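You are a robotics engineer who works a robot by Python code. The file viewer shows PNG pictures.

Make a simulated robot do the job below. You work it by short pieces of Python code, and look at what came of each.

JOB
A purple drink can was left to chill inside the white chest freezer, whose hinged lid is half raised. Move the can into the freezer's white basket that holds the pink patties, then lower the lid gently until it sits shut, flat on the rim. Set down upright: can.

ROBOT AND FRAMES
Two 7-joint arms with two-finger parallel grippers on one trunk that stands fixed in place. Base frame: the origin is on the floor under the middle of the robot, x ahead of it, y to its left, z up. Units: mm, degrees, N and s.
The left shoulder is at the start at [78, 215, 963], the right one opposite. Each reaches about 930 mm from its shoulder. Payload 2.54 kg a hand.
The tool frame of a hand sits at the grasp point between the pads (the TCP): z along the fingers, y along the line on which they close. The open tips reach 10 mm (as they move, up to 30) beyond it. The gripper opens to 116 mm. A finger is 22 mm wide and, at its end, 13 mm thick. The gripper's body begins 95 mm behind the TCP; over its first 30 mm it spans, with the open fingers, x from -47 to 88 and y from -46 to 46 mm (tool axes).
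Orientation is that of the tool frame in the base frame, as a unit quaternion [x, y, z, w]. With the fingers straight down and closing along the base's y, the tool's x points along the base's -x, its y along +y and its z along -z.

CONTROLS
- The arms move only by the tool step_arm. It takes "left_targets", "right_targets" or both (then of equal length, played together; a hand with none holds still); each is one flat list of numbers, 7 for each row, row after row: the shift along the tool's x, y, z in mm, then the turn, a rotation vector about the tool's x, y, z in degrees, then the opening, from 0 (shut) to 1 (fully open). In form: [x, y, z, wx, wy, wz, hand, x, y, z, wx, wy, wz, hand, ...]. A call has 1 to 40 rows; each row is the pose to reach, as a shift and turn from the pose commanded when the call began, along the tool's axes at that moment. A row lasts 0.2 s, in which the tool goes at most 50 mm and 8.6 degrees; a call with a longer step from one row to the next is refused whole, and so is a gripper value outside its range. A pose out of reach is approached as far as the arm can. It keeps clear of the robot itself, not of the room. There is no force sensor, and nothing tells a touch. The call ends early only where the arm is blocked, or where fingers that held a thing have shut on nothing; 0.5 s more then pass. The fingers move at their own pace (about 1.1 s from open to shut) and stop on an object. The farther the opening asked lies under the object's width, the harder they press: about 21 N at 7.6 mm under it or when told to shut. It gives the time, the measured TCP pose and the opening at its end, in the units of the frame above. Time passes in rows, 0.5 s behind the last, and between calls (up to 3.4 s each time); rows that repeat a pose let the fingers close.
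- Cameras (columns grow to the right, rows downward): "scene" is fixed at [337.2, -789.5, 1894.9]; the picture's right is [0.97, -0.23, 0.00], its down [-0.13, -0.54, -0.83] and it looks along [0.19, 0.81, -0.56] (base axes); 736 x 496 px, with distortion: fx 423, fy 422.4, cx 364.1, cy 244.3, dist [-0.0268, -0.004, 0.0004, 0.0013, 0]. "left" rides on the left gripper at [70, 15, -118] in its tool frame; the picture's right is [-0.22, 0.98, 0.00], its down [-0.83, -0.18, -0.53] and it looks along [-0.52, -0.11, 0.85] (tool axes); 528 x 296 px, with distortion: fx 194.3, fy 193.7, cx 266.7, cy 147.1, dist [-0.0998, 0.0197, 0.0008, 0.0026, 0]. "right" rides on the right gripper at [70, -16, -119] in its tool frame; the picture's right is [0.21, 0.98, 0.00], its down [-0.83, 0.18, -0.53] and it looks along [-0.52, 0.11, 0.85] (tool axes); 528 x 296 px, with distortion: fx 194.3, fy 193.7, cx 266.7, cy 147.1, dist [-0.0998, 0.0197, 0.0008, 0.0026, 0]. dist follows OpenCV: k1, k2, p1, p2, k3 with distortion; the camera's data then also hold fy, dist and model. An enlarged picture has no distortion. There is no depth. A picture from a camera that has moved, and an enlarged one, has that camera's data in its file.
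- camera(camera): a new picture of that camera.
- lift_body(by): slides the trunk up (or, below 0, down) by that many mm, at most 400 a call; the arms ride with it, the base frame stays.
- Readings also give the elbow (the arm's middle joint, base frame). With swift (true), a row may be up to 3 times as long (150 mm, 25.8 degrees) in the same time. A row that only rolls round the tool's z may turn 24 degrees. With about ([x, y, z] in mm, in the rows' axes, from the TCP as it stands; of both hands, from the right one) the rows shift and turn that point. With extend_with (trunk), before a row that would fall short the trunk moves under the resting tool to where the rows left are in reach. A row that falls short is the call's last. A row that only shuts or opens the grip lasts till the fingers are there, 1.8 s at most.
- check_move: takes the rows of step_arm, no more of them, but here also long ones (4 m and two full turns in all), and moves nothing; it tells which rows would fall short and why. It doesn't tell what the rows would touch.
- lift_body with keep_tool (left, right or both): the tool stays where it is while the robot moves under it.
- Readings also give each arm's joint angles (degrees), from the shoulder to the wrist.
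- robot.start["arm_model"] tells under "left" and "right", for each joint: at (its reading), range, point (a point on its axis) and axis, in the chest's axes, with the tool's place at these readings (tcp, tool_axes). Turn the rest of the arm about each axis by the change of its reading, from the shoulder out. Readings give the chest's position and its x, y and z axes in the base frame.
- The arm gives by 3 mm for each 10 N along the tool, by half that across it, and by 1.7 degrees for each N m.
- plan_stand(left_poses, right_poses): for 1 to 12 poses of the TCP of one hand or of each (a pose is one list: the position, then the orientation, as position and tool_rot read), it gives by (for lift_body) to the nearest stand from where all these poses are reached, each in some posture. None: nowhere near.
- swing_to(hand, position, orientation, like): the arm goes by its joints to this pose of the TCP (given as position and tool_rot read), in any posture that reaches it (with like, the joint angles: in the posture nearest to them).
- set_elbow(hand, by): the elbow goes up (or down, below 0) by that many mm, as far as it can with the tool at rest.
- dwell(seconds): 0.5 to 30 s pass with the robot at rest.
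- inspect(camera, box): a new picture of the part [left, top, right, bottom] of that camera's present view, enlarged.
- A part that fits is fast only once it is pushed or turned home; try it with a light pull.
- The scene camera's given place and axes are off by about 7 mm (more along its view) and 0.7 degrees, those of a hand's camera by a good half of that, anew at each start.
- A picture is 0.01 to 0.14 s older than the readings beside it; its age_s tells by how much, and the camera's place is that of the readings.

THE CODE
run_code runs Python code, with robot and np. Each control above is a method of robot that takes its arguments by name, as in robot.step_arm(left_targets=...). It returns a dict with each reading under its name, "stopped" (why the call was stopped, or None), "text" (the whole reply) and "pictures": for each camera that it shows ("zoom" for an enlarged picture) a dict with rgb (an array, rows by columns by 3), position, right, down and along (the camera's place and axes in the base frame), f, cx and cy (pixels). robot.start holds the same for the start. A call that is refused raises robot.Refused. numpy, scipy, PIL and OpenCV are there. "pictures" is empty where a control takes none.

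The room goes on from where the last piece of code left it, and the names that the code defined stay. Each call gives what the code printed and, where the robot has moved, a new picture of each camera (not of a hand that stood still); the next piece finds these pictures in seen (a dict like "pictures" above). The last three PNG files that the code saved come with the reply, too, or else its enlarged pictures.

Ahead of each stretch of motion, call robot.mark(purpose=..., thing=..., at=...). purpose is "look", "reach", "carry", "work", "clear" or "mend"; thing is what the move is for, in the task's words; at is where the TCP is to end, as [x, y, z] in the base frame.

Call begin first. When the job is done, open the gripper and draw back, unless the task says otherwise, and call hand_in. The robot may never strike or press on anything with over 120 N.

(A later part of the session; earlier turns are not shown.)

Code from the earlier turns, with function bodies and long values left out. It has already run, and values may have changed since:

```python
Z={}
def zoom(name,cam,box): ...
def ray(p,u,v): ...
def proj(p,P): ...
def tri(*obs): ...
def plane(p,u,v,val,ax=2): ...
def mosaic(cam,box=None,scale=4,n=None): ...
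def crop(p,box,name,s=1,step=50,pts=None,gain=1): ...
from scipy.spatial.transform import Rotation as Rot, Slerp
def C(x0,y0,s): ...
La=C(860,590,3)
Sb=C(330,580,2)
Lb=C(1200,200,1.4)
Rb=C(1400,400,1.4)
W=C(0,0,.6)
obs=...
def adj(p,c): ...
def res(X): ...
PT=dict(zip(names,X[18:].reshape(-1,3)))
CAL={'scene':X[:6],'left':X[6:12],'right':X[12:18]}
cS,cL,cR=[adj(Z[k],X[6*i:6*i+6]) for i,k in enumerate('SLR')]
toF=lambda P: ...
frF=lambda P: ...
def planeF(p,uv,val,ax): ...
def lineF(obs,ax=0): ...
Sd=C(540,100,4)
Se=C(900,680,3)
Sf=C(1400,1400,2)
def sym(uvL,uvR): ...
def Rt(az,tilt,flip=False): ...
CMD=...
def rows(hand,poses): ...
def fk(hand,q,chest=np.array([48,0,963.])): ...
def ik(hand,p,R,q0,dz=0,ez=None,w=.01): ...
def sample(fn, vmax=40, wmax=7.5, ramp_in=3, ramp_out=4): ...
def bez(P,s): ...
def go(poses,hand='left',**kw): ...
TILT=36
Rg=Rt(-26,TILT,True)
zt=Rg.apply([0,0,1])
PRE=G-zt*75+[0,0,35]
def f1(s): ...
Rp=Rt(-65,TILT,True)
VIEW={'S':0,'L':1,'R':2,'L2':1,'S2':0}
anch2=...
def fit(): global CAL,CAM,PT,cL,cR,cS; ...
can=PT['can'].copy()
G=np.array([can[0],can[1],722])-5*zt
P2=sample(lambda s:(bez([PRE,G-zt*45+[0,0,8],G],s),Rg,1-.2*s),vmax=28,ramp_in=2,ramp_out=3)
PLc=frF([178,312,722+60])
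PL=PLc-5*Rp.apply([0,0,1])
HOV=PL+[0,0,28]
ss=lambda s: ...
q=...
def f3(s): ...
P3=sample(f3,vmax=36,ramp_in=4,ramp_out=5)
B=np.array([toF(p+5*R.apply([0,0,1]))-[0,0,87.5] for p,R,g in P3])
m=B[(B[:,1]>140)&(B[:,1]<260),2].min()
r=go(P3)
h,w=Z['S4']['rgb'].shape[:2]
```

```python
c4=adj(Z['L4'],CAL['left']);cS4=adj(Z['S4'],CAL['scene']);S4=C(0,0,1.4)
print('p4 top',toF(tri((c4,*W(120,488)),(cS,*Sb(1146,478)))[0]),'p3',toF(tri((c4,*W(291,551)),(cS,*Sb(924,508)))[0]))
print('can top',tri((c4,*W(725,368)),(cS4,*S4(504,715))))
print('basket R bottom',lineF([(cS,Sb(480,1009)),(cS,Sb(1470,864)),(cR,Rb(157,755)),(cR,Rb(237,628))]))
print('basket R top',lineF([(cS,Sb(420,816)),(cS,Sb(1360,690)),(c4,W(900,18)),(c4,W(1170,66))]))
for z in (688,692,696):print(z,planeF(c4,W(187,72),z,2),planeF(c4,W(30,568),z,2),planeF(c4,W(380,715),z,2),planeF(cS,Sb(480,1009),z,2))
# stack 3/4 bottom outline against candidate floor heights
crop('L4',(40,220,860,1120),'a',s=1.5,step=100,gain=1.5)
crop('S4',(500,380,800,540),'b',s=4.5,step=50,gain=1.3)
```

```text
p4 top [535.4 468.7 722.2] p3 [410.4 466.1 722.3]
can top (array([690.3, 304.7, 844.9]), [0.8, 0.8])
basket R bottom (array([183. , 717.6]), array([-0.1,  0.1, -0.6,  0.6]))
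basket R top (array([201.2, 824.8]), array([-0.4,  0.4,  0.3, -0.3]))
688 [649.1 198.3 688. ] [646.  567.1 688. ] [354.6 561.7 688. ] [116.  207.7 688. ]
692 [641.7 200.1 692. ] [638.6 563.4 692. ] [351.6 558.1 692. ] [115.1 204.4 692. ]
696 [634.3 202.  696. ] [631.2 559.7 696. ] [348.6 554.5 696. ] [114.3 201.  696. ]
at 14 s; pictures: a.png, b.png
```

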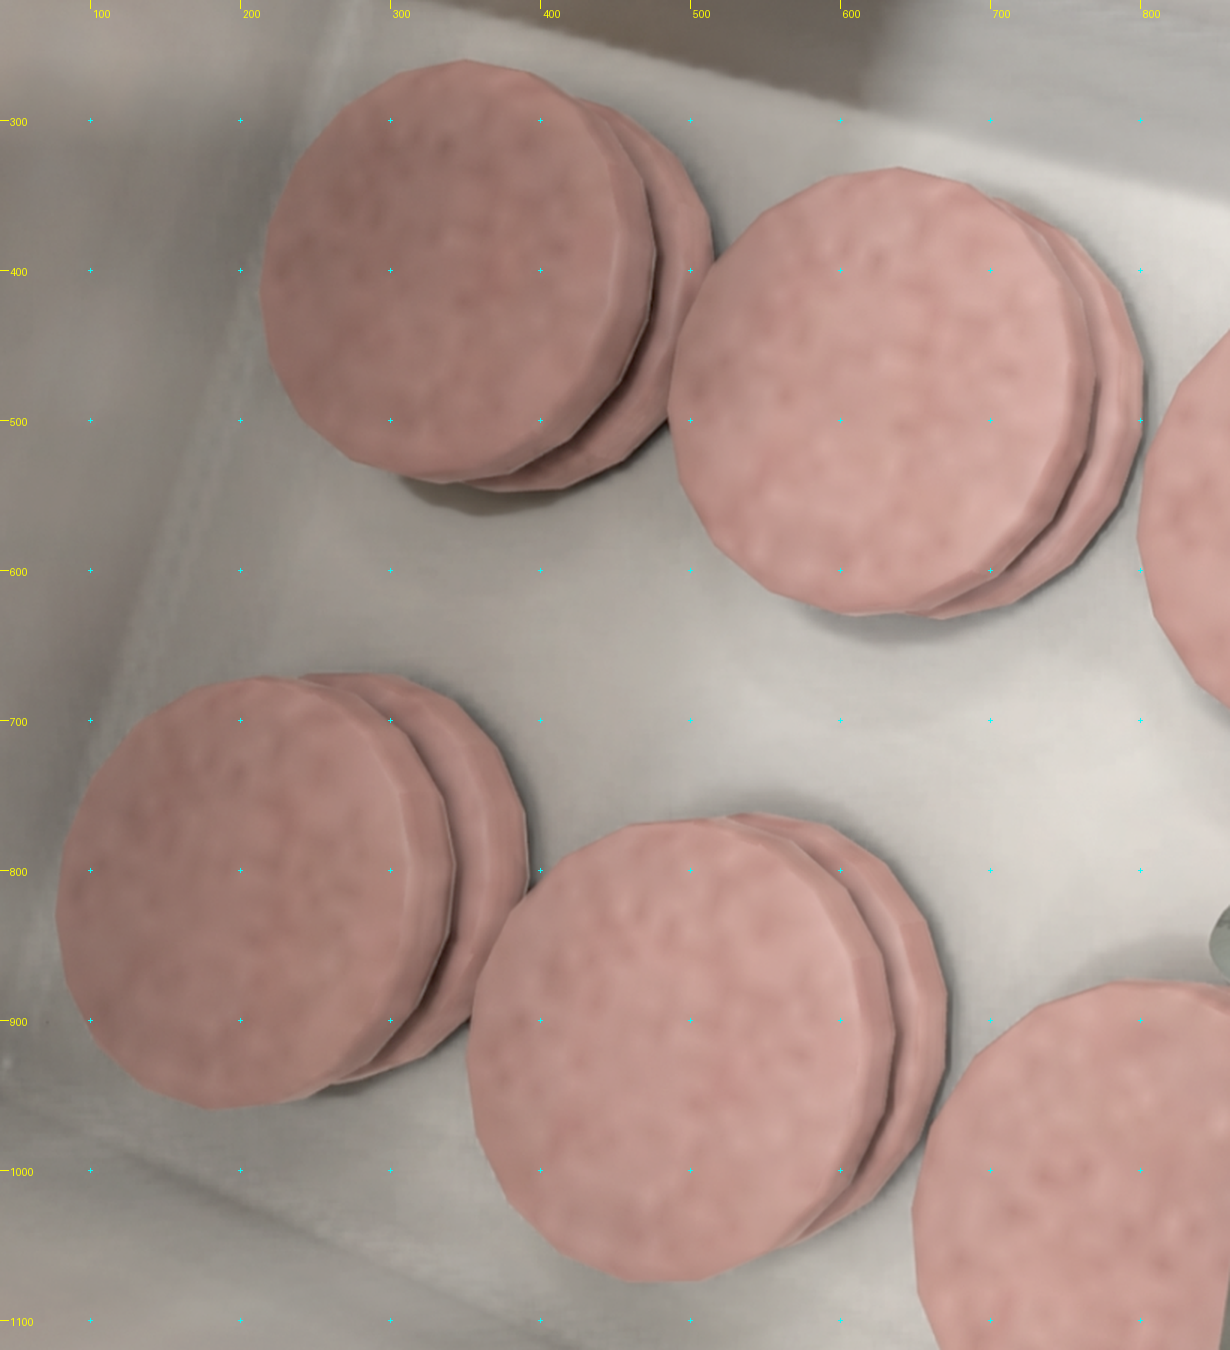

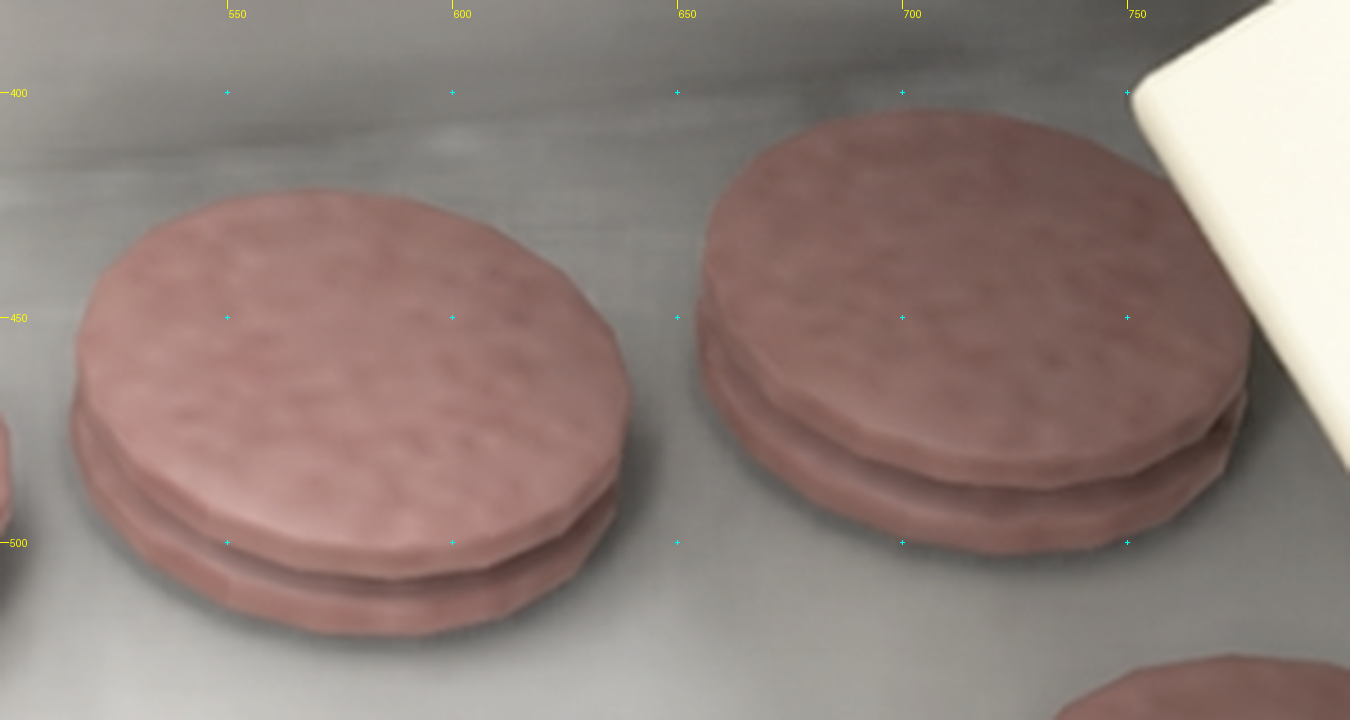

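```python
PL2=PL+[0,0,-2]
robot.mark(purpose='carry',thing='purple drink can',at=PL2.tolist())
r=go([(HOV+(PL2-HOV)*s,Rp,0.) for s in (.25,.55,.78,.92,1)])
Z['L5']=mosaic('left',[150,60,390,260],4)
for k,n in(('L3','a'),('L5','b')):h,w=Z[k]['rgb'].shape[:2];crop(k,(150,50,w-100,h-200),n,s=1,step=100)
Z['S5']=mosaic('scene',[310,200,480,370],5);h,w=Z['S5']['rgb'].shape[:2];crop('S5',(0,0,w,h),'c',s=1.4,step=100)
```

```text
time: 15.5
left_position: [690.0, 307.4, 790.6]
left_tool_rot: [0.802, -0.509, 0.265, 0.167]
left_finger_gap: 63.8
left_joint angles: [101.5, 54.3, -106.4, 68.1, -49.9, 65.2, -60.4]
left_elbow: [293.1, 488.4, 998.7]
right_position: [355.1, -215.4, 1125.3]
right_tool_rot: [0.0, 1.0, 0.0, 0.001]
right_finger_gap: 116.1
right_joint angles: [-6.3, 139.9, 49.9, 97.2, -31.6, 108.6, -135.7]
right_elbow: [122.5, -426.0, 1234.4]
left joints allow a turn about the tool's z of: [110.0, -250.0]
trunk travel left (down, up): [-199.0, 90.0]
chest position: [47.8, 0.6, 960.3]
chest axes: [[1.0, 0.0, 0.0011], [0.0, 1.0, 0.0002], [-0.0011, -0.0002, 1.0]]
cmd [689.3 308.  784. ] err [ 0.7 -0.6  6.6] [-0.4 -0.3  0.2]
at 16 s; pictures: scene, left, a.png, b.png, c.png
```

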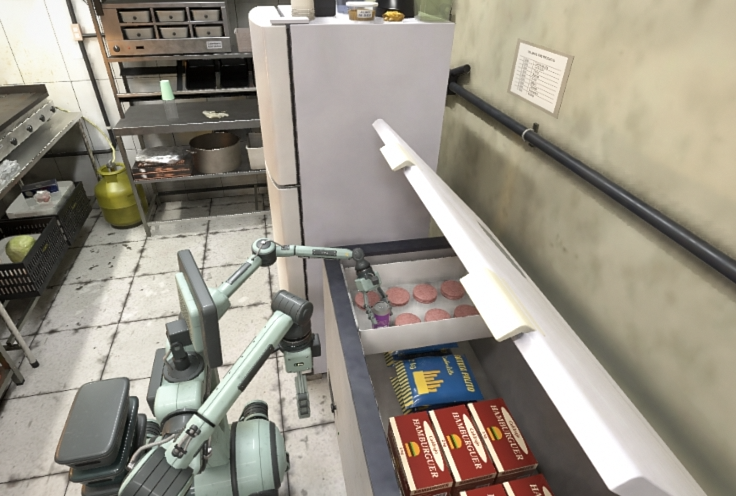

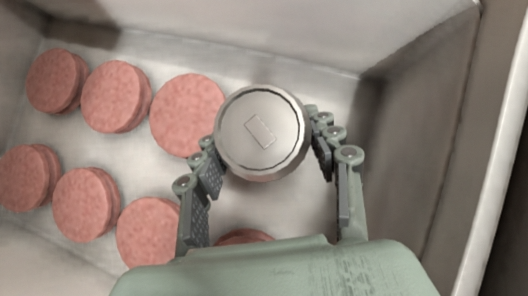

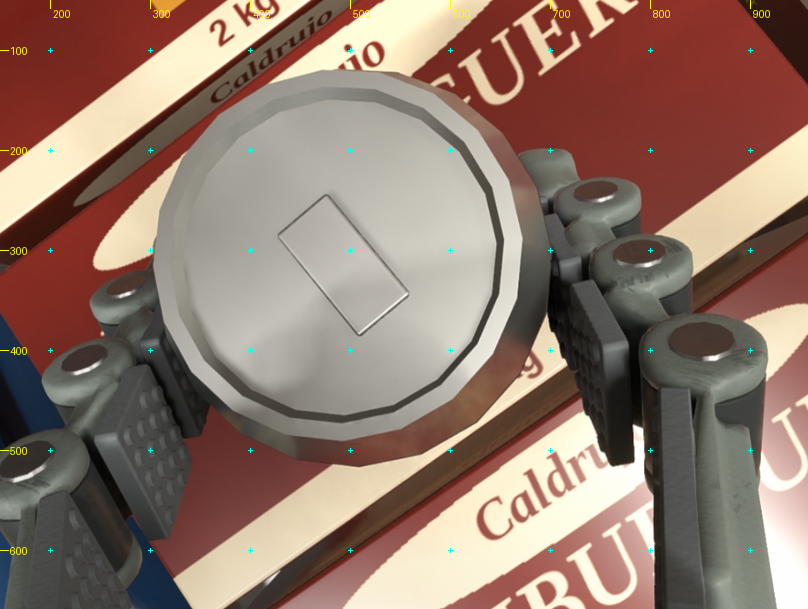

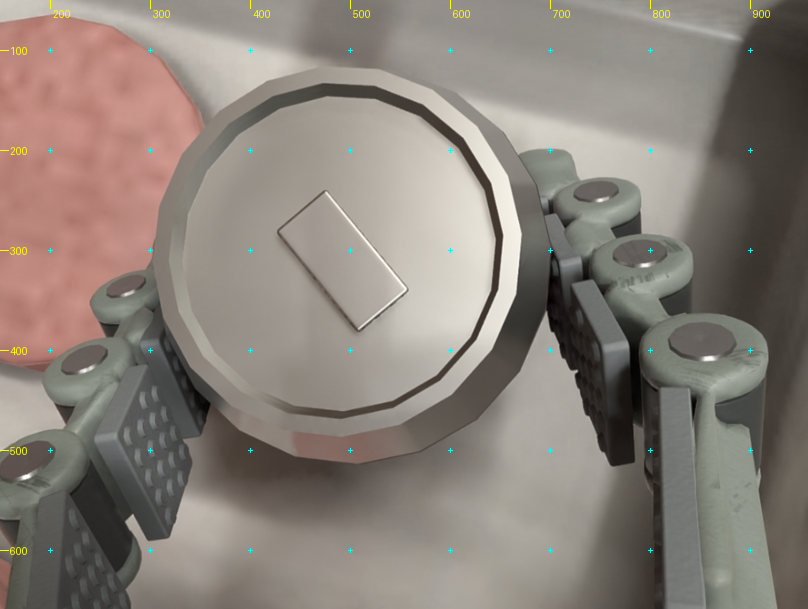

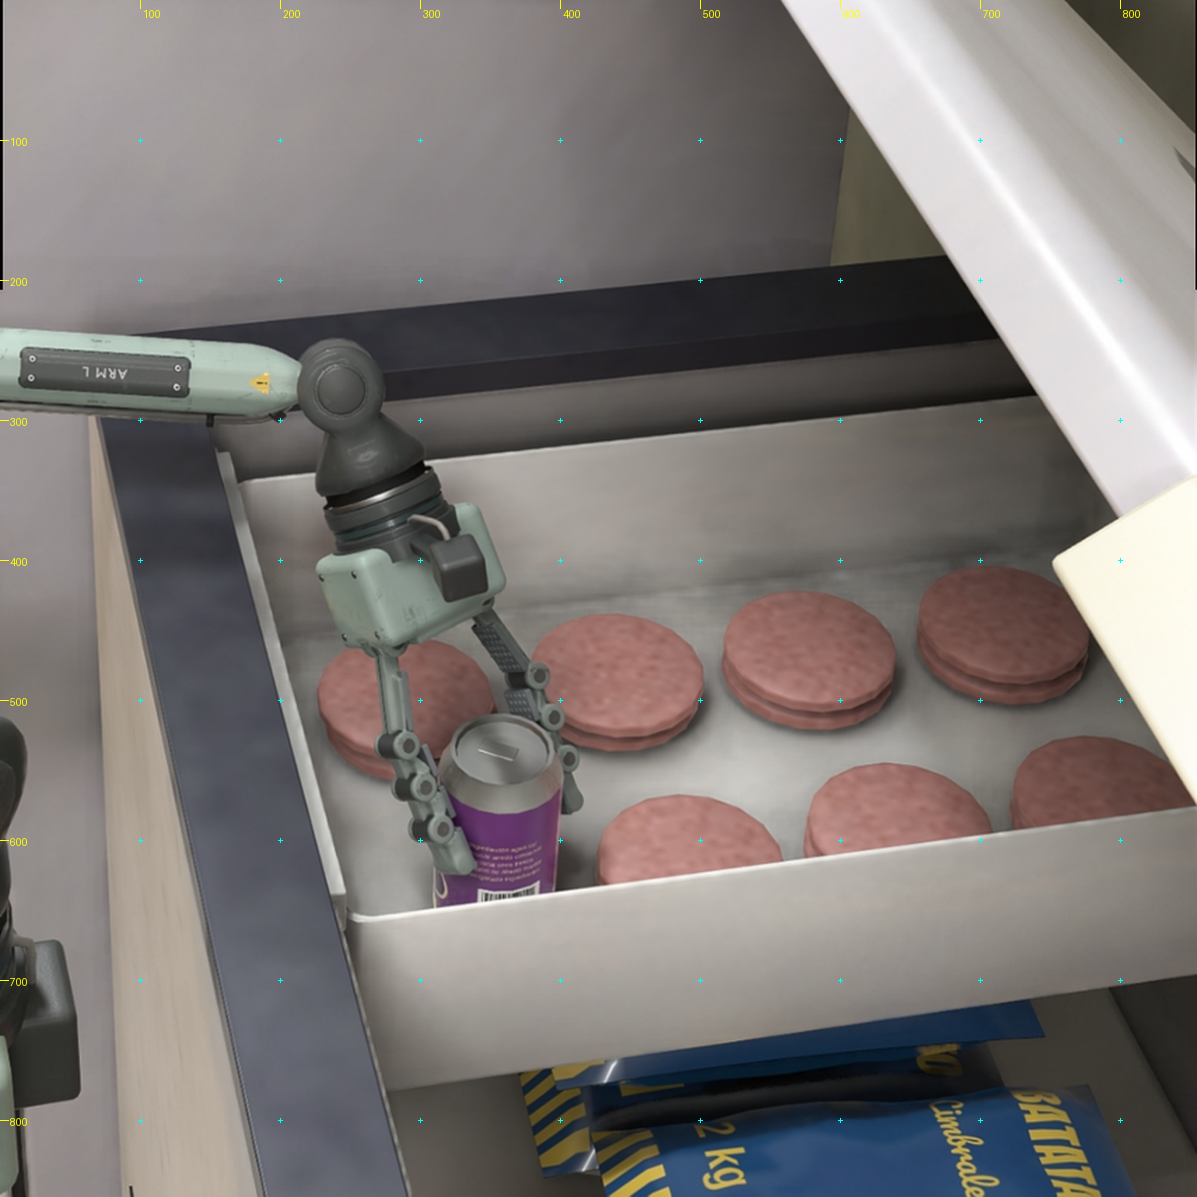

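```python
def toolcam(p):
    q=dict(p);q.update(position=np.array([70,15,-118.]),right=np.array([-.2167,.9762,0]),down=np.array([-.826,-.1833,-.533]),along=np.array([-.5203,-.1155,.8461]));return q
L3c=C(150,50,1)
for nm,k,uvs in (('open','L',[Lb(656,508),Lb(787,612),Lb(984,770)]),('64','L3',[L3c(596,191),L3c(639,252),L3c(702,340)])):
    print(nm,[plane(toolcam(Z[k]),*uv,14,0) for uv in uvs])
print('open tip',plane(toolcam(Z['L']),*Lb(466,452),11,0),plane(toolcam(Z['L']),*Lb(466,598),-11,0),plane(toolcam(Z['L']),*La(255,165),11,0),plane(toolcam(Z['L']),*La(378,420),-11,0))
print('lid lower front edge',sym(Sd(161,243),Sf(294,488)))
print('handle lip',sym(Sd(284,642),Se(530,1030)),sym(Sd(480,965),Se(93,313)))
def RL(pitch,az=0,side=1):
    p=np.radians(pitch);z=np.array([np.cos(p),0,-np.sin(p)]);y=side*np.array([np.sin(p),0,np.cos(p)])
    return Rot.from_euler('z',az-1.86,degrees=True)*Rot.from_matrix(np.stack([np.cross(y,z),y,z],1))
HG=np.array([712,892.]);E45=np.array([195.7,1397.1])
def lidpt(th,rr,n):
    d=E45-HG;a=np.radians(45);r0=d@[-np.cos(a),np.sin(a)];n0=d@[np.sin(a),np.cos(a)];a=np.radians(th)
    return HG+(r0+rr)*np.array([-np.cos(a),np.sin(a)])+(n0+n)*np.array([np.sin(a),np.cos(a)])
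for side in (1,-1):
    ps=[(PL+[-20,40,60],Rp,.8),(np.array([560,330,1150.]),RL(40,-20,side),.8)]
    q=np.array(r['left_joint angles'])
    for th in (45,35,25,15,7,0):
        x,z=lidpt(th,22,10);ps.append((frF([x,330,z-90]),RL(20+14*th/45,-12*(1-th/45),side),.6))
    for p,R,g in ps:
        q,e,pts=ik('left',p,R,q);print(p,q,round(e,1),pts[3])
    print(side,robot.check_move(left_targets=rows('left',ps))['text'])
```

```text
open [array([ 14. ,  64.5, -16.1]), array([ 14. ,  65.1, -38.1]), array([ 14. ,  65.7, -60.1])]
64 [array([14. , 40.2,  0.3]), array([ 14. ,  40.8, -21.7]), array([ 14. ,  41.4, -44. ])]
open tip [11.  54.8 13.1] [-11.   54.8  14.5] [ 11.  -56.   11.9] [-11.  -57.4  14.5]
lid lower front edge (array([ 196.3,  631. , 1396.8]), array([ 0.8, -0.5, -0.2,  0.2]))
handle lip (array([ 167.5,  393.1, 1401.2]), array([ 0.8, -0.5, -0.4,  0.2])) (array([ 167.1,  244.7, 1401.6]), array([ 0.7, -0.4, -0.5,  0.3]))
[669.3 348.  846. ] [ 107.2   58.  -105.7   67.2  -50.4   73.5  -60.7] 0.0 [ 272.1  501.7 1017.6]
[ 560.  330. 1150.] [ 144.8   67.8 -100.1   94.8  -72.6   79.   100.3] 0.0 [ 167.4  531.6 1084. ]
[ 700.3  323.  1329.7] [ 143.5   27.9 -103.    37.5  -78.5   79.4   97.6] 0.0 [ 271.   361.8 1216.2]
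[ 616.7  325.8 1230.6] [ 148.5   55.7 -103.7   86.6  -86.    73.9  117.5] 0.0 [ 193.4  493.3 1142.1]
[ 551.6  327.9 1118.4] [ 148.1   76.5 -105.1  115.7  -94.1   69.4  125.7] 0.0 [ 135.4  550.8 1045.5]
[506.9 329.3 996.6] [ 142.9   97.3 -110.5  135.9 -106.1   60.9  125.8] 0.0 [ 68.  564.5 938.3]
[486.8 330.  894.8] [ 135.4  113.  -121.8  143.6 -120.5   47.6  120.3] 0.0 [  0.7 543.9 869.5]
[481.  330.2 804.1] [ 132.3  122.4 -138.6  141.6 -134.6   32.4  114.1] 0.0 [-42.2 517.7 833.3]
1 every row is in reach
[669.3 348.  846. ] [ 107.2   58.  -105.7   67.2  -50.4   73.5  -60.7] 0.0 [ 272.1  501.7 1017.6]
[ 560.  330. 1150.] [137.2  68.  -90.3  94.8 -75.4  81.8 -78.9] 0.0 [ 179.5  532.1 1072.7]
[ 700.3  323.  1329.7] [141.2  28.2 -95.7  37.4 -84.7  81.6 -82.2] 0.0 [ 278.8  362.9 1209.3]
[ 616.7  325.8 1230.6] [143.   56.2 -95.7  86.5 -89.3  77.1 -62.3] 0.0 [ 206.7  494.9 1130.3]
[ 551.6  327.9 1118.4] [141.1  76.8 -97.2 115.7 -95.1  71.1 -54.5] 0.0 [ 142.2  551.2 1038.7]
[506.9 329.3 996.6] [ 135.6   97.  -103.6  135.9 -105.9   60.   -53.9] 0.0 [ 65.2 564.7 943.2]
[486.8 330.  894.8] [ 128.6  111.5 -116.5  143.6 -121.1   45.   -57.5] 0.0 [ -3.5 547.2 886.5]
[481.  330.2 804.1] [ 128.   119.9 -136.2  141.7 -137.6   30.1  -61.1] 0.0 [-41.1 525.3 851.7]
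-1 every row is in reach
at 16 s; pictures: scene
```

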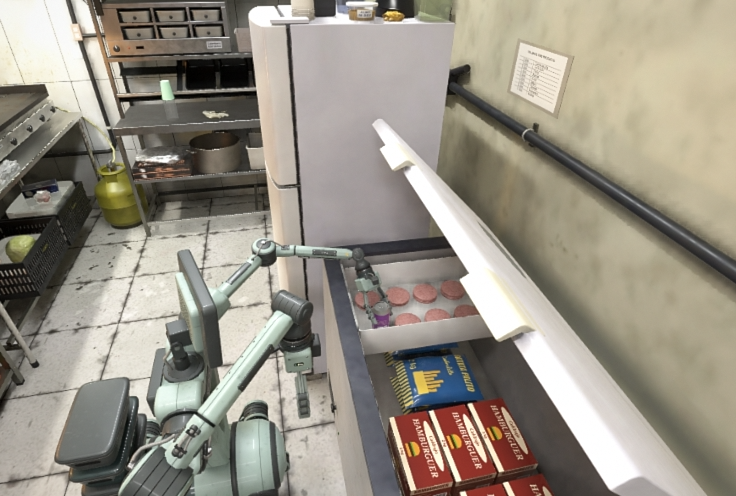

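```python
REL=PL2+[0,0,6]
robot.mark(purpose='clear',thing='purple drink can',at=(REL+[0,0,90]).tolist())
r=go([(REL,Rp,0.),(REL,Rp,.82)])
assert r['left_finger_gap']>85
r=robot.lift_body(by=90);print(r['text'])
```

```text
time: 16.6
left_position: [688.3, 307.5, 790.4]
left_tool_rot: [0.803, -0.509, 0.261, 0.164]
left_finger_gap: 94.8
left_joint angles: [101.8, 54.1, -106.6, 68.2, -50.5, 65.6, -59.8]
left_elbow: [297.0, 486.7, 1002.6]
right_position: [356.6, -214.1, 1124.4]
right_tool_rot: [0.0, 1.0, 0.0, 0.0]
right_finger_gap: 116.1
right_joint angles: [-6.3, 139.9, 49.9, 97.2, -31.6, 108.6, -135.7]
right_elbow: [122.5, -426.0, 1234.4]
left joints allow a turn about the tool's z of: [110.0, -240.0]
trunk travel left (down, up): [-199.0, 90.0]
chest position: [47.0, 0.0, 960.8]
chest axes: [[1.0, 0.0, 0.0], [0.0, 1.0, 0.0], [0.0, 0.0, 1.0]]
cmd [689.3 308.  790. ] err [-1.  -0.5  0.4] [ 0.1 -0.1  0.3]
time: 18.3
left_position: [689.6, 307.6, 878.5]
left_tool_rot: [0.803, -0.51, 0.26, 0.165]
left_finger_gap: 94.8
left_joint angles: [101.0, 54.3, -105.4, 68.2, -51.2, 65.8, -59.6]
left_elbow: [294.2, 489.5, 1086.6]
right_position: [356.2, -215.5, 1214.9]
right_tool_rot: [0.0, 1.0, 0.0, 0.0]
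right_finger_gap: 116.1
right_joint angles: [-6.4, 139.7, 49.9, 97.5, -31.7, 108.4, -135.6]
right_elbow: [122.8, -427.0, 1325.8]
trunk travel left (down, up): [-289.0, 0.0]
chest position: [48.5, -1.1, 1051.3]
chest axes: [[1.0, 0.0, -0.0003], [0.0, 1.0, -0.0001], [0.0003, 0.0001, 1.0]]
at 18 s; pictures: scene, right, left
```

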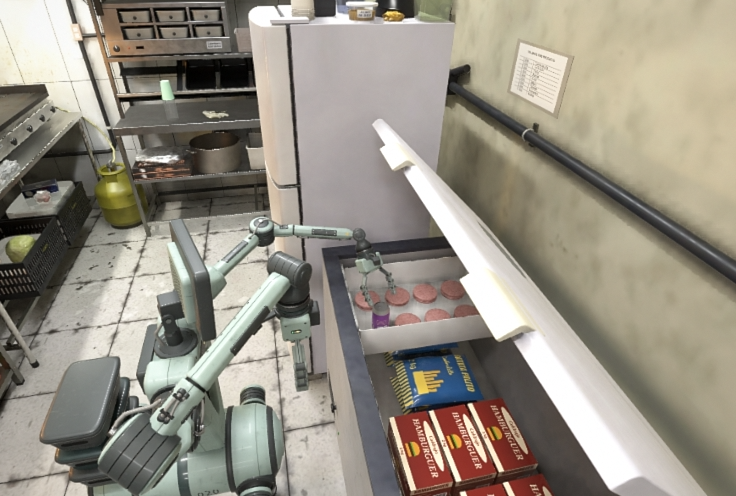

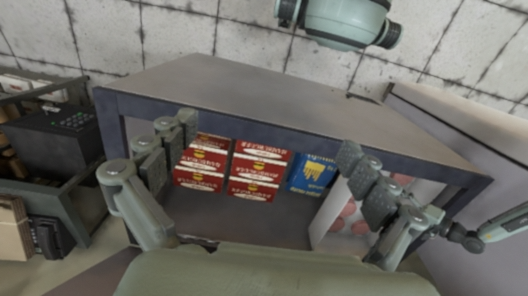

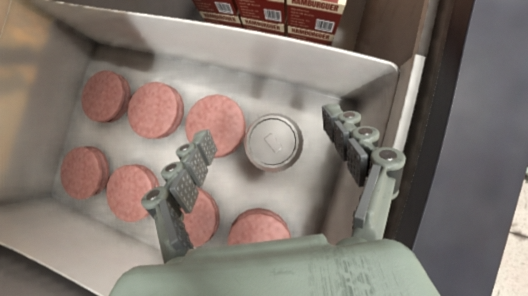

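```python
CMD['left']=(REL+[0,0,89],Rp)
YH=305
x,z=lidpt(45,18,9);GH=frF([x,YH,z]);RH=RL(35,0,-1)
PH=GH-RH.apply([0,0,1])*62+[0,0,0]
p0=CMD['left'][0];sl=Slerp([0,1],Rot.concatenate([Rp,RH]))
P4=sample(lambda s:(bez([p0,p0+[-25,0,140],[500,305,1230],PH+[-95,0,0],PH],s),sl(float(ss(s/.9))),.82+.08*s),vmax=44,ramp_in=3,ramp_out=4)
q=np.array(r['left_joint angles'])
def lidco(P,th=45):
    F=toF(P);d=F[[0,2]]-lidpt(th,0,0);a=np.radians(th);return np.array([d@[-np.cos(a),np.sin(a)],d@[np.sin(a),np.cos(a)]])
for p,R,g in P4+[(GH,RH,.9)]:
    q,e,pts=ik('left',p,R,q,90);print(p,q,round(e,1),pts[3],lidco(p+R.apply([0,-65,20])),lidco(p+R.apply([0,52,20])))
print(robot.check_move(left_targets=rows('left',P4+[(GH,RH,.9)]))['text'])
```

```text
[687.3 308.  888.8] [ 101.7   54.6 -105.3   68.4  -51.2   66.5  -59.4] 0.0 [ 293.2  488.9 1092.3] [-400.8 -340.9] [-327.  -414.8]
[681.2 308.  912.1] [ 104.4   55.6 -105.2   70.4  -52.2   67.9  -57.5] 0.0 [ 286.3  492.8 1101.2] [-379.6 -328.2] [-306.7 -403. ]
[668.9 307.8 948.4] [ 109.    57.5 -105.    74.2  -54.5   69.8  -54.3] 0.0 [ 272.9  499.8 1114.5] [-344.1 -309.4] [-273.9 -387.1]
[653.6 307.5 988.1] [ 114.1   59.6 -104.5   78.7  -57.5   71.8  -51. ] 0.0 [ 257.2  506.9 1127.5] [-303.2 -289.3] [-237.6 -371.6]
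[ 637.8  307.1 1027.6] [ 119.1   61.1 -103.8   82.8  -60.7   74.1  -48.2] 0.0 [ 242.8  512.1 1139.3] [-261.5 -269.1] [-201.7 -356.7]
[ 622.3  306.6 1067.2] [ 124.    62.1 -102.8   86.   -63.7   76.7  -46.1] 0.0 [ 230.6  515.1 1150.6] [-219.4 -248.3] [-166.5 -341.4]
[ 607.8  306.1 1107.3] [ 128.7   62.3 -101.6   88.3  -66.4   79.5  -44.8] 0.0 [ 221.2  515.7 1162.4] [-177.2 -226.5] [-132. -325.]
[ 594.8  305.5 1147.8] [ 133.1   61.7 -100.3   89.5  -68.9   82.4  -44.4] 0.0 [ 214.3  513.8 1175.5] [-135.2 -203.3] [ -98.5 -306.9]
[ 583.8  304.9 1188.9] [137.2  60.4 -99.   89.6 -71.3  85.1 -45. ] 0.0 [ 209.6  509.5 1190.3] [ -93.8 -178.5] [ -66.2 -286.6]
[ 575.3  304.2 1230.5] [140.9  58.3 -97.8  88.5 -73.6  87.4 -46.6] 0.0 [ 206.7  502.5 1206.9] [ -53.4 -151.9] [ -35.3 -263.6]
[ 570.1  303.4 1272.8] [144.1  55.6 -96.9  86.1 -75.9  89.2 -49.3] 0.0 [ 205.3  492.7 1224.9] [ -14.9 -123. ] [  -6.3 -237.3]
[ 569.   302.6 1315.3] [146.8  52.3 -96.2  82.4 -78.4  90.2 -53.1] 0.0 [ 205.5  479.7 1244.1] [ 20.9 -91.5] [  20.2 -207.3]
[ 573.5  301.7 1357.6] [148.8  48.3 -95.8  77.  -80.7  90.5 -57.8] 0.0 [ 208.   462.9 1264. ] [ 52.4 -56.9] [  43.2 -173.1]
[ 585.7  300.9 1398.2] [149.9  43.3 -95.7  69.3 -82.8  89.9 -63.5] 0.0 [ 214.4  440.5 1284.1] [ 76.5 -18.6] [  60.3 -134.4]
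[ 606.1  300.1 1430.4] [149.6  37.5 -95.7  59.1 -83.8  88.9 -69.5] 0.0 [ 226.5  412.2 1301.9] [87. 19.] [ 67.1 -96.3]
[ 628.2  299.8 1446.8] [148.2  32.1 -95.7  48.8 -83.9  88.4 -74.5] 0.0 [ 241.3  384.  1313.1] [83.2 46.2] [ 62.8 -69.1]
[ 644.5  299.7 1451.4] [147.   28.8 -95.7  42.4 -83.8  87.7 -77.6] 0.0 [ 252.   365.9 1317.2] [74.9 61. ] [ 54.6 -54.3]
[ 650.9  299.6 1451.8] [146.5  27.6 -95.7  40.2 -83.8  87.4 -78.7] 0.0 [ 256.1  359.7 1318. ] [70.6 65.7] [ 50.3 -49.5]
[ 701.6  298.  1416.2] [141.1  26.5 -96.2  38.4 -84.4  82.1 -79.5] 0.0 [ 281.7  353.4 1302.4] [ 9.6 76.5] [-10.7 -38.7]
every row is in reach
at 18 s; pictures: scene
```

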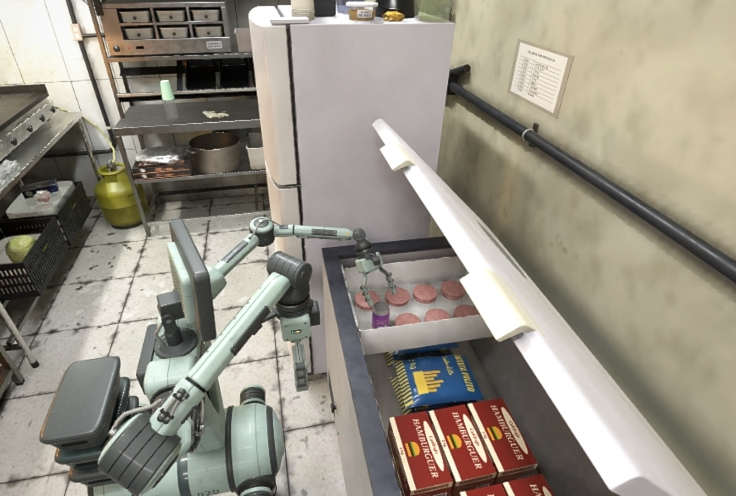

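```python
robot.mark(purpose='reach',thing='freezer lid handle',at=GH.tolist())
r=go(P4)
def look(n,sbox,s=1.6):
    Z['L'+n]=mosaic('left',None,4);h,w=Z['L'+n]['rgb'].shape[:2];crop('L'+n,(0,0,w,h),'a',s=.6,step=200)
    Z['S'+n]=mosaic('scene',sbox,5);h,w=Z['S'+n]['rgb'].shape[:2];crop('S'+n,(0,0,w,h),'b',s=s,step=100)
    return adj(Z['L'+n],CAL['left']),adj(Z['S'+n],CAL['scene'])
c6,cS6=look('6',[290,70,460,200])
```

```text
time: 22.6
left_position: [650.4, 299.0, 1452.4]
left_tool_rot: [-0.617, 0.637, -0.333, 0.321]
left_finger_gap: 104.8
left_joint angles: [146.7, 27.7, -95.8, 40.5, -83.7, 87.5, -78.4]
left_elbow: [257.8, 358.3, 1317.7]
right_position: [355.9, -215.4, 1215.3]
right_tool_rot: [0.0, 1.0, 0.0, 0.0]
right_finger_gap: 116.1
right_joint angles: [-6.4, 139.7, 49.9, 97.6, -31.7, 108.4, -135.6]
right_elbow: [122.7, -428.5, 1326.4]
left joints allow a turn about the tool's z of: [90.0, -250.0]
trunk travel left (down, up): [-289.0, 0.0]
chest position: [48.1, -0.8, 1053.0]
chest axes: [[1.0, 0.0, 0.0], [0.0, 1.0, 0.0], [0.0, 0.0, 1.0]]
cmd [ 650.9  299.6 1451.8] err [-0.5 -0.6  0.6] [-0.1 -0.1 -0. ]
at 23 s; pictures: scene, left, a.png, b.png
```

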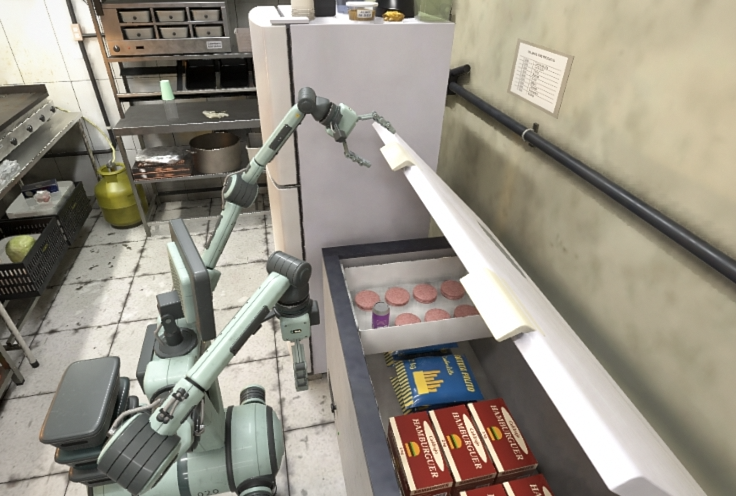

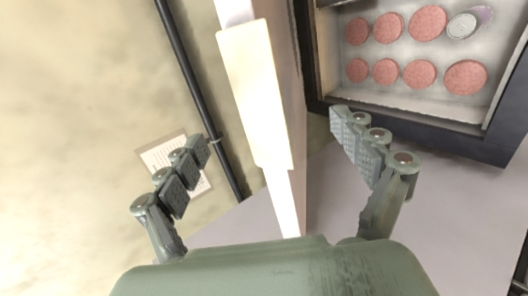

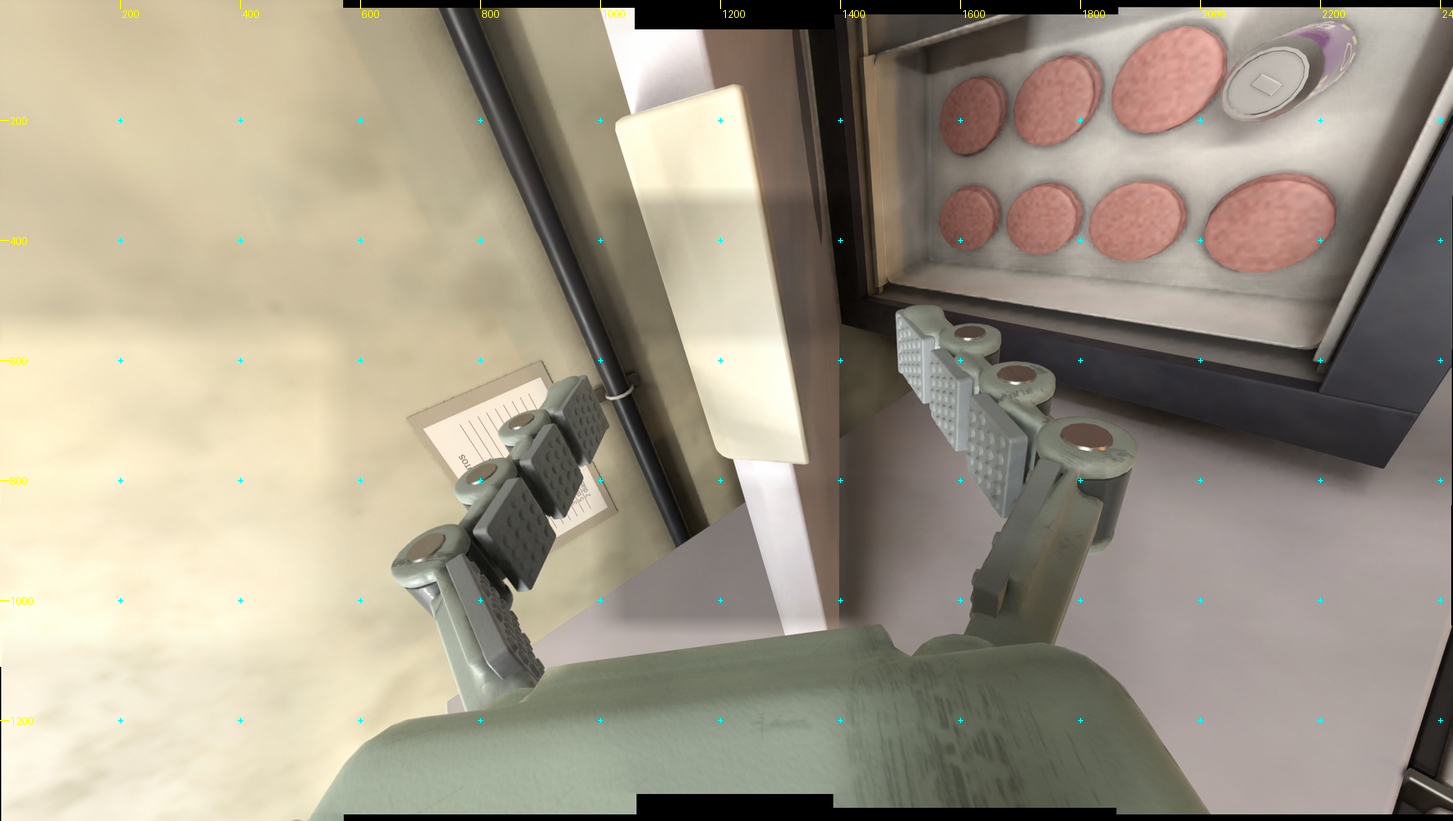

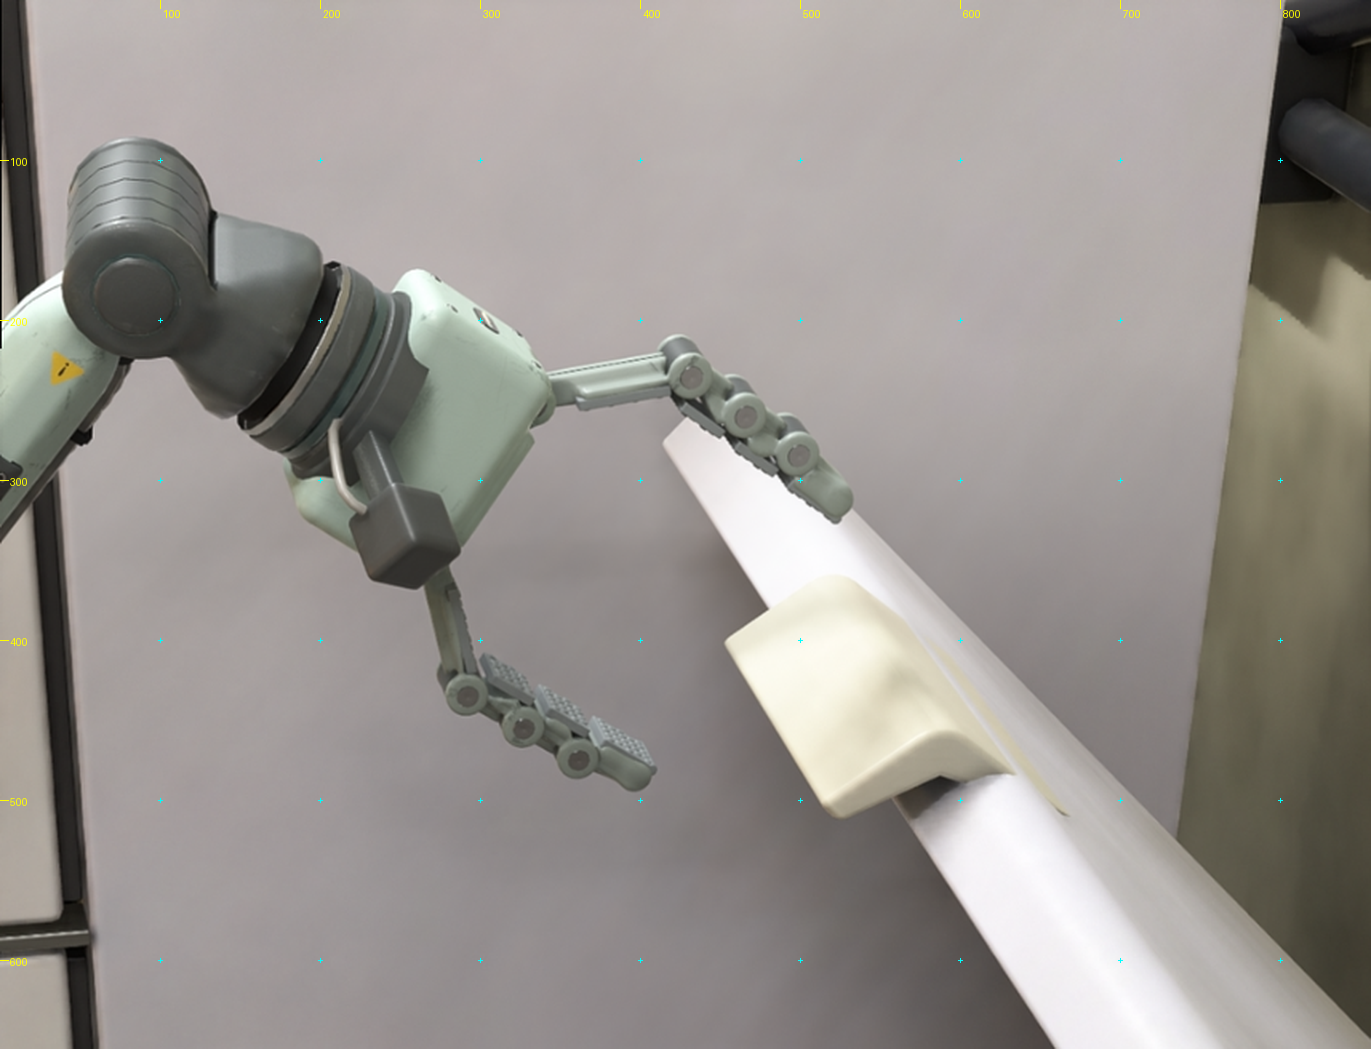

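```python
S6=C(0,0,1.6);VIEW['L6']=1;VIEW['S6']=0
obs['rimIFL']['L6']=W(1321,384);obs['rimOFL']['L6']=W(1383.5,468);obs['rimSFL']['L6']=W(1419,413)
obs['hL']={'L6':W(808,462),'S6':S6(726,642)};obs['hR']={'L6':W(741,87),'S6':S6(826,808)}
obs['p4']['L6']=W(967,217);obs['p3']['L6']=W(1042,218)
anch2+= [('S6',PH+RH.apply([14,60,-11.5]),S6(577,760),4),('S6',PH+RH.apply([14,-60,-11.5]),S6(798,455),4)]
fit()
for k in PT:
    if k[0] in 'rh':print(k,toF(PT[k]),lidco(PT[k]))
c6,cS6=CAM['L6'],CAM['S6']
print('lid lower edge',lineF([(c6,W(698,32)),(c6,W(713,88)),(c6,W(789,468)),(c6,W(827,625)),(cS6,S6(663,443)),(cS6,S6(1055,1046))],1))
yh=toF(PT['hR'])[1]-2
for uv in [(826,808),(838,818),(940,777),(962,780),(1014,774),(1068,815),(950,731),(925,735),(915,822)]:
    P=planeF(cS6,S6(*uv),yh,1);print(uv,P,lidco(frF(P)))
print('lid back lower at left end',[planeF(c6,W(*uv),631,1) for uv in [(841,322),(839,600)]])
Z['L6b']=mosaic('left',[200,0,350,150],6);h,w=Z['L6b']['rgb'].shape[:2];crop('L6b',(0,0,w,h),'a',s=1.2,step=100,gain=1.6)
```

```text
[[1.21, 1.84, -8.34, -0.93, 0.8, -0.92], [2.22, 1.85, -9.14, -0.16, -0.09, 0.38], [-0.92, -2.62, -4.5, 0.22, 0.06, 0.28]] 37.04791380281935 10.149344708991634
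rimIFL [ 58.9 570.6 885.1] [-265.3 -458.7]
rimOFL [  0.5 637.4 884.2] [-224.7 -500.7]
rimSFL [  0.6 574.9 884.4] [-224.6 -500.5]
rimIFR [  54.8 -573.   884.6] [-262.8 -462.1]
rimIBR [ 640.2 -576.1  884.5] [-676.7  -48.1]
hL [ 163.5  373.3 1412.1] [ 33.4 -12.1]
hR [ 163.5  226.5 1410.7] [ 32.3 -13.2]
lid lower edge (array([ 194.5, 1402. ]), array([-0. ,  1. , -1.7,  0.8, -0.7,  0.7]))
(826, 808) [ 162.7  224.5 1411.4] [ 33.4 -13.3]
(838, 818) [ 167.2  224.5 1407.3] [ 27.4 -12.9]
(940, 777) [ 202.5  224.5 1419.9] [11.3 21. ]
(962, 780) [ 210.5  224.5 1418.3] [ 4.5 25.4]
(1014, 774) [ 229.   224.5 1419.2] [-7.9 39.2]
(1068, 815) [ 250.2  224.5 1402.4] [-34.8  42.3]
(950, 731) [ 204.7  224.5 1436.6] [21.6 34.3]
(925, 735) [ 195.9  224.5 1435.7] [27.2 27.5]
(915, 822) [ 194.9  224.5 1403.8] [5.3 4.1]
lid back lower at left end [array([700.9, 631. , 891.3]), array([ 247.2,  631. , 1348.6])]
at 23 s; pictures: a.png
```

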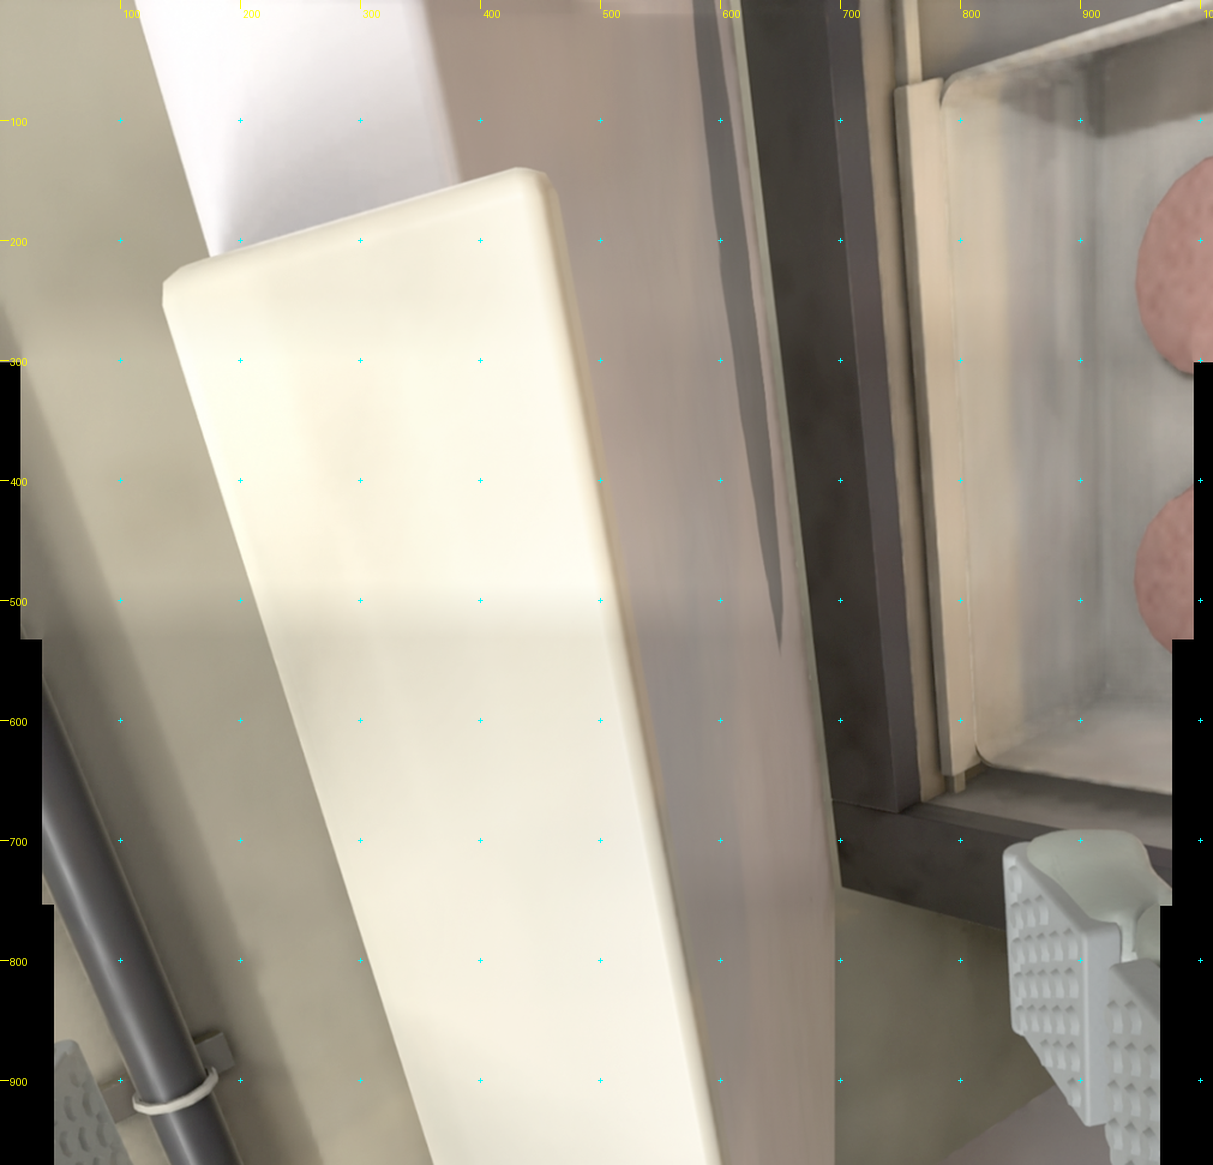

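```python
for k in obs:
    for c,uv in obs[k].items():
        e=proj(CAM[c],PT[k])[0]-uv
        if np.abs(e).max()>1.5:print(k,c,e)
for c,A,uv,s in anch2:print(c,proj(CAM[c],A)[0]-uv)
crop('L6',(2100,520,2422,820),'a',s=4,gain=1.8,pts=proj(CAM['L6'],[PT[k] for k in('rimIFL','rimOFL','rimSFL')]))
```

```text
rimIFL L [-3.8 -0.4]
rimIFL L6 [-0.5  8.1]
rimSFL L [2.  1.1]
p4 L [-1.7 -0.3]
S [ 3.3 -0.1]
S [ 0.2 -0.5]
S [4.1 0.5]
S2 [-0.1  1.5]
S2 [-2.2 -3.1]
S6 [ 9.  -7.6]
S6 [-2.1  6.8]
at 23 s; pictures: a.png
```

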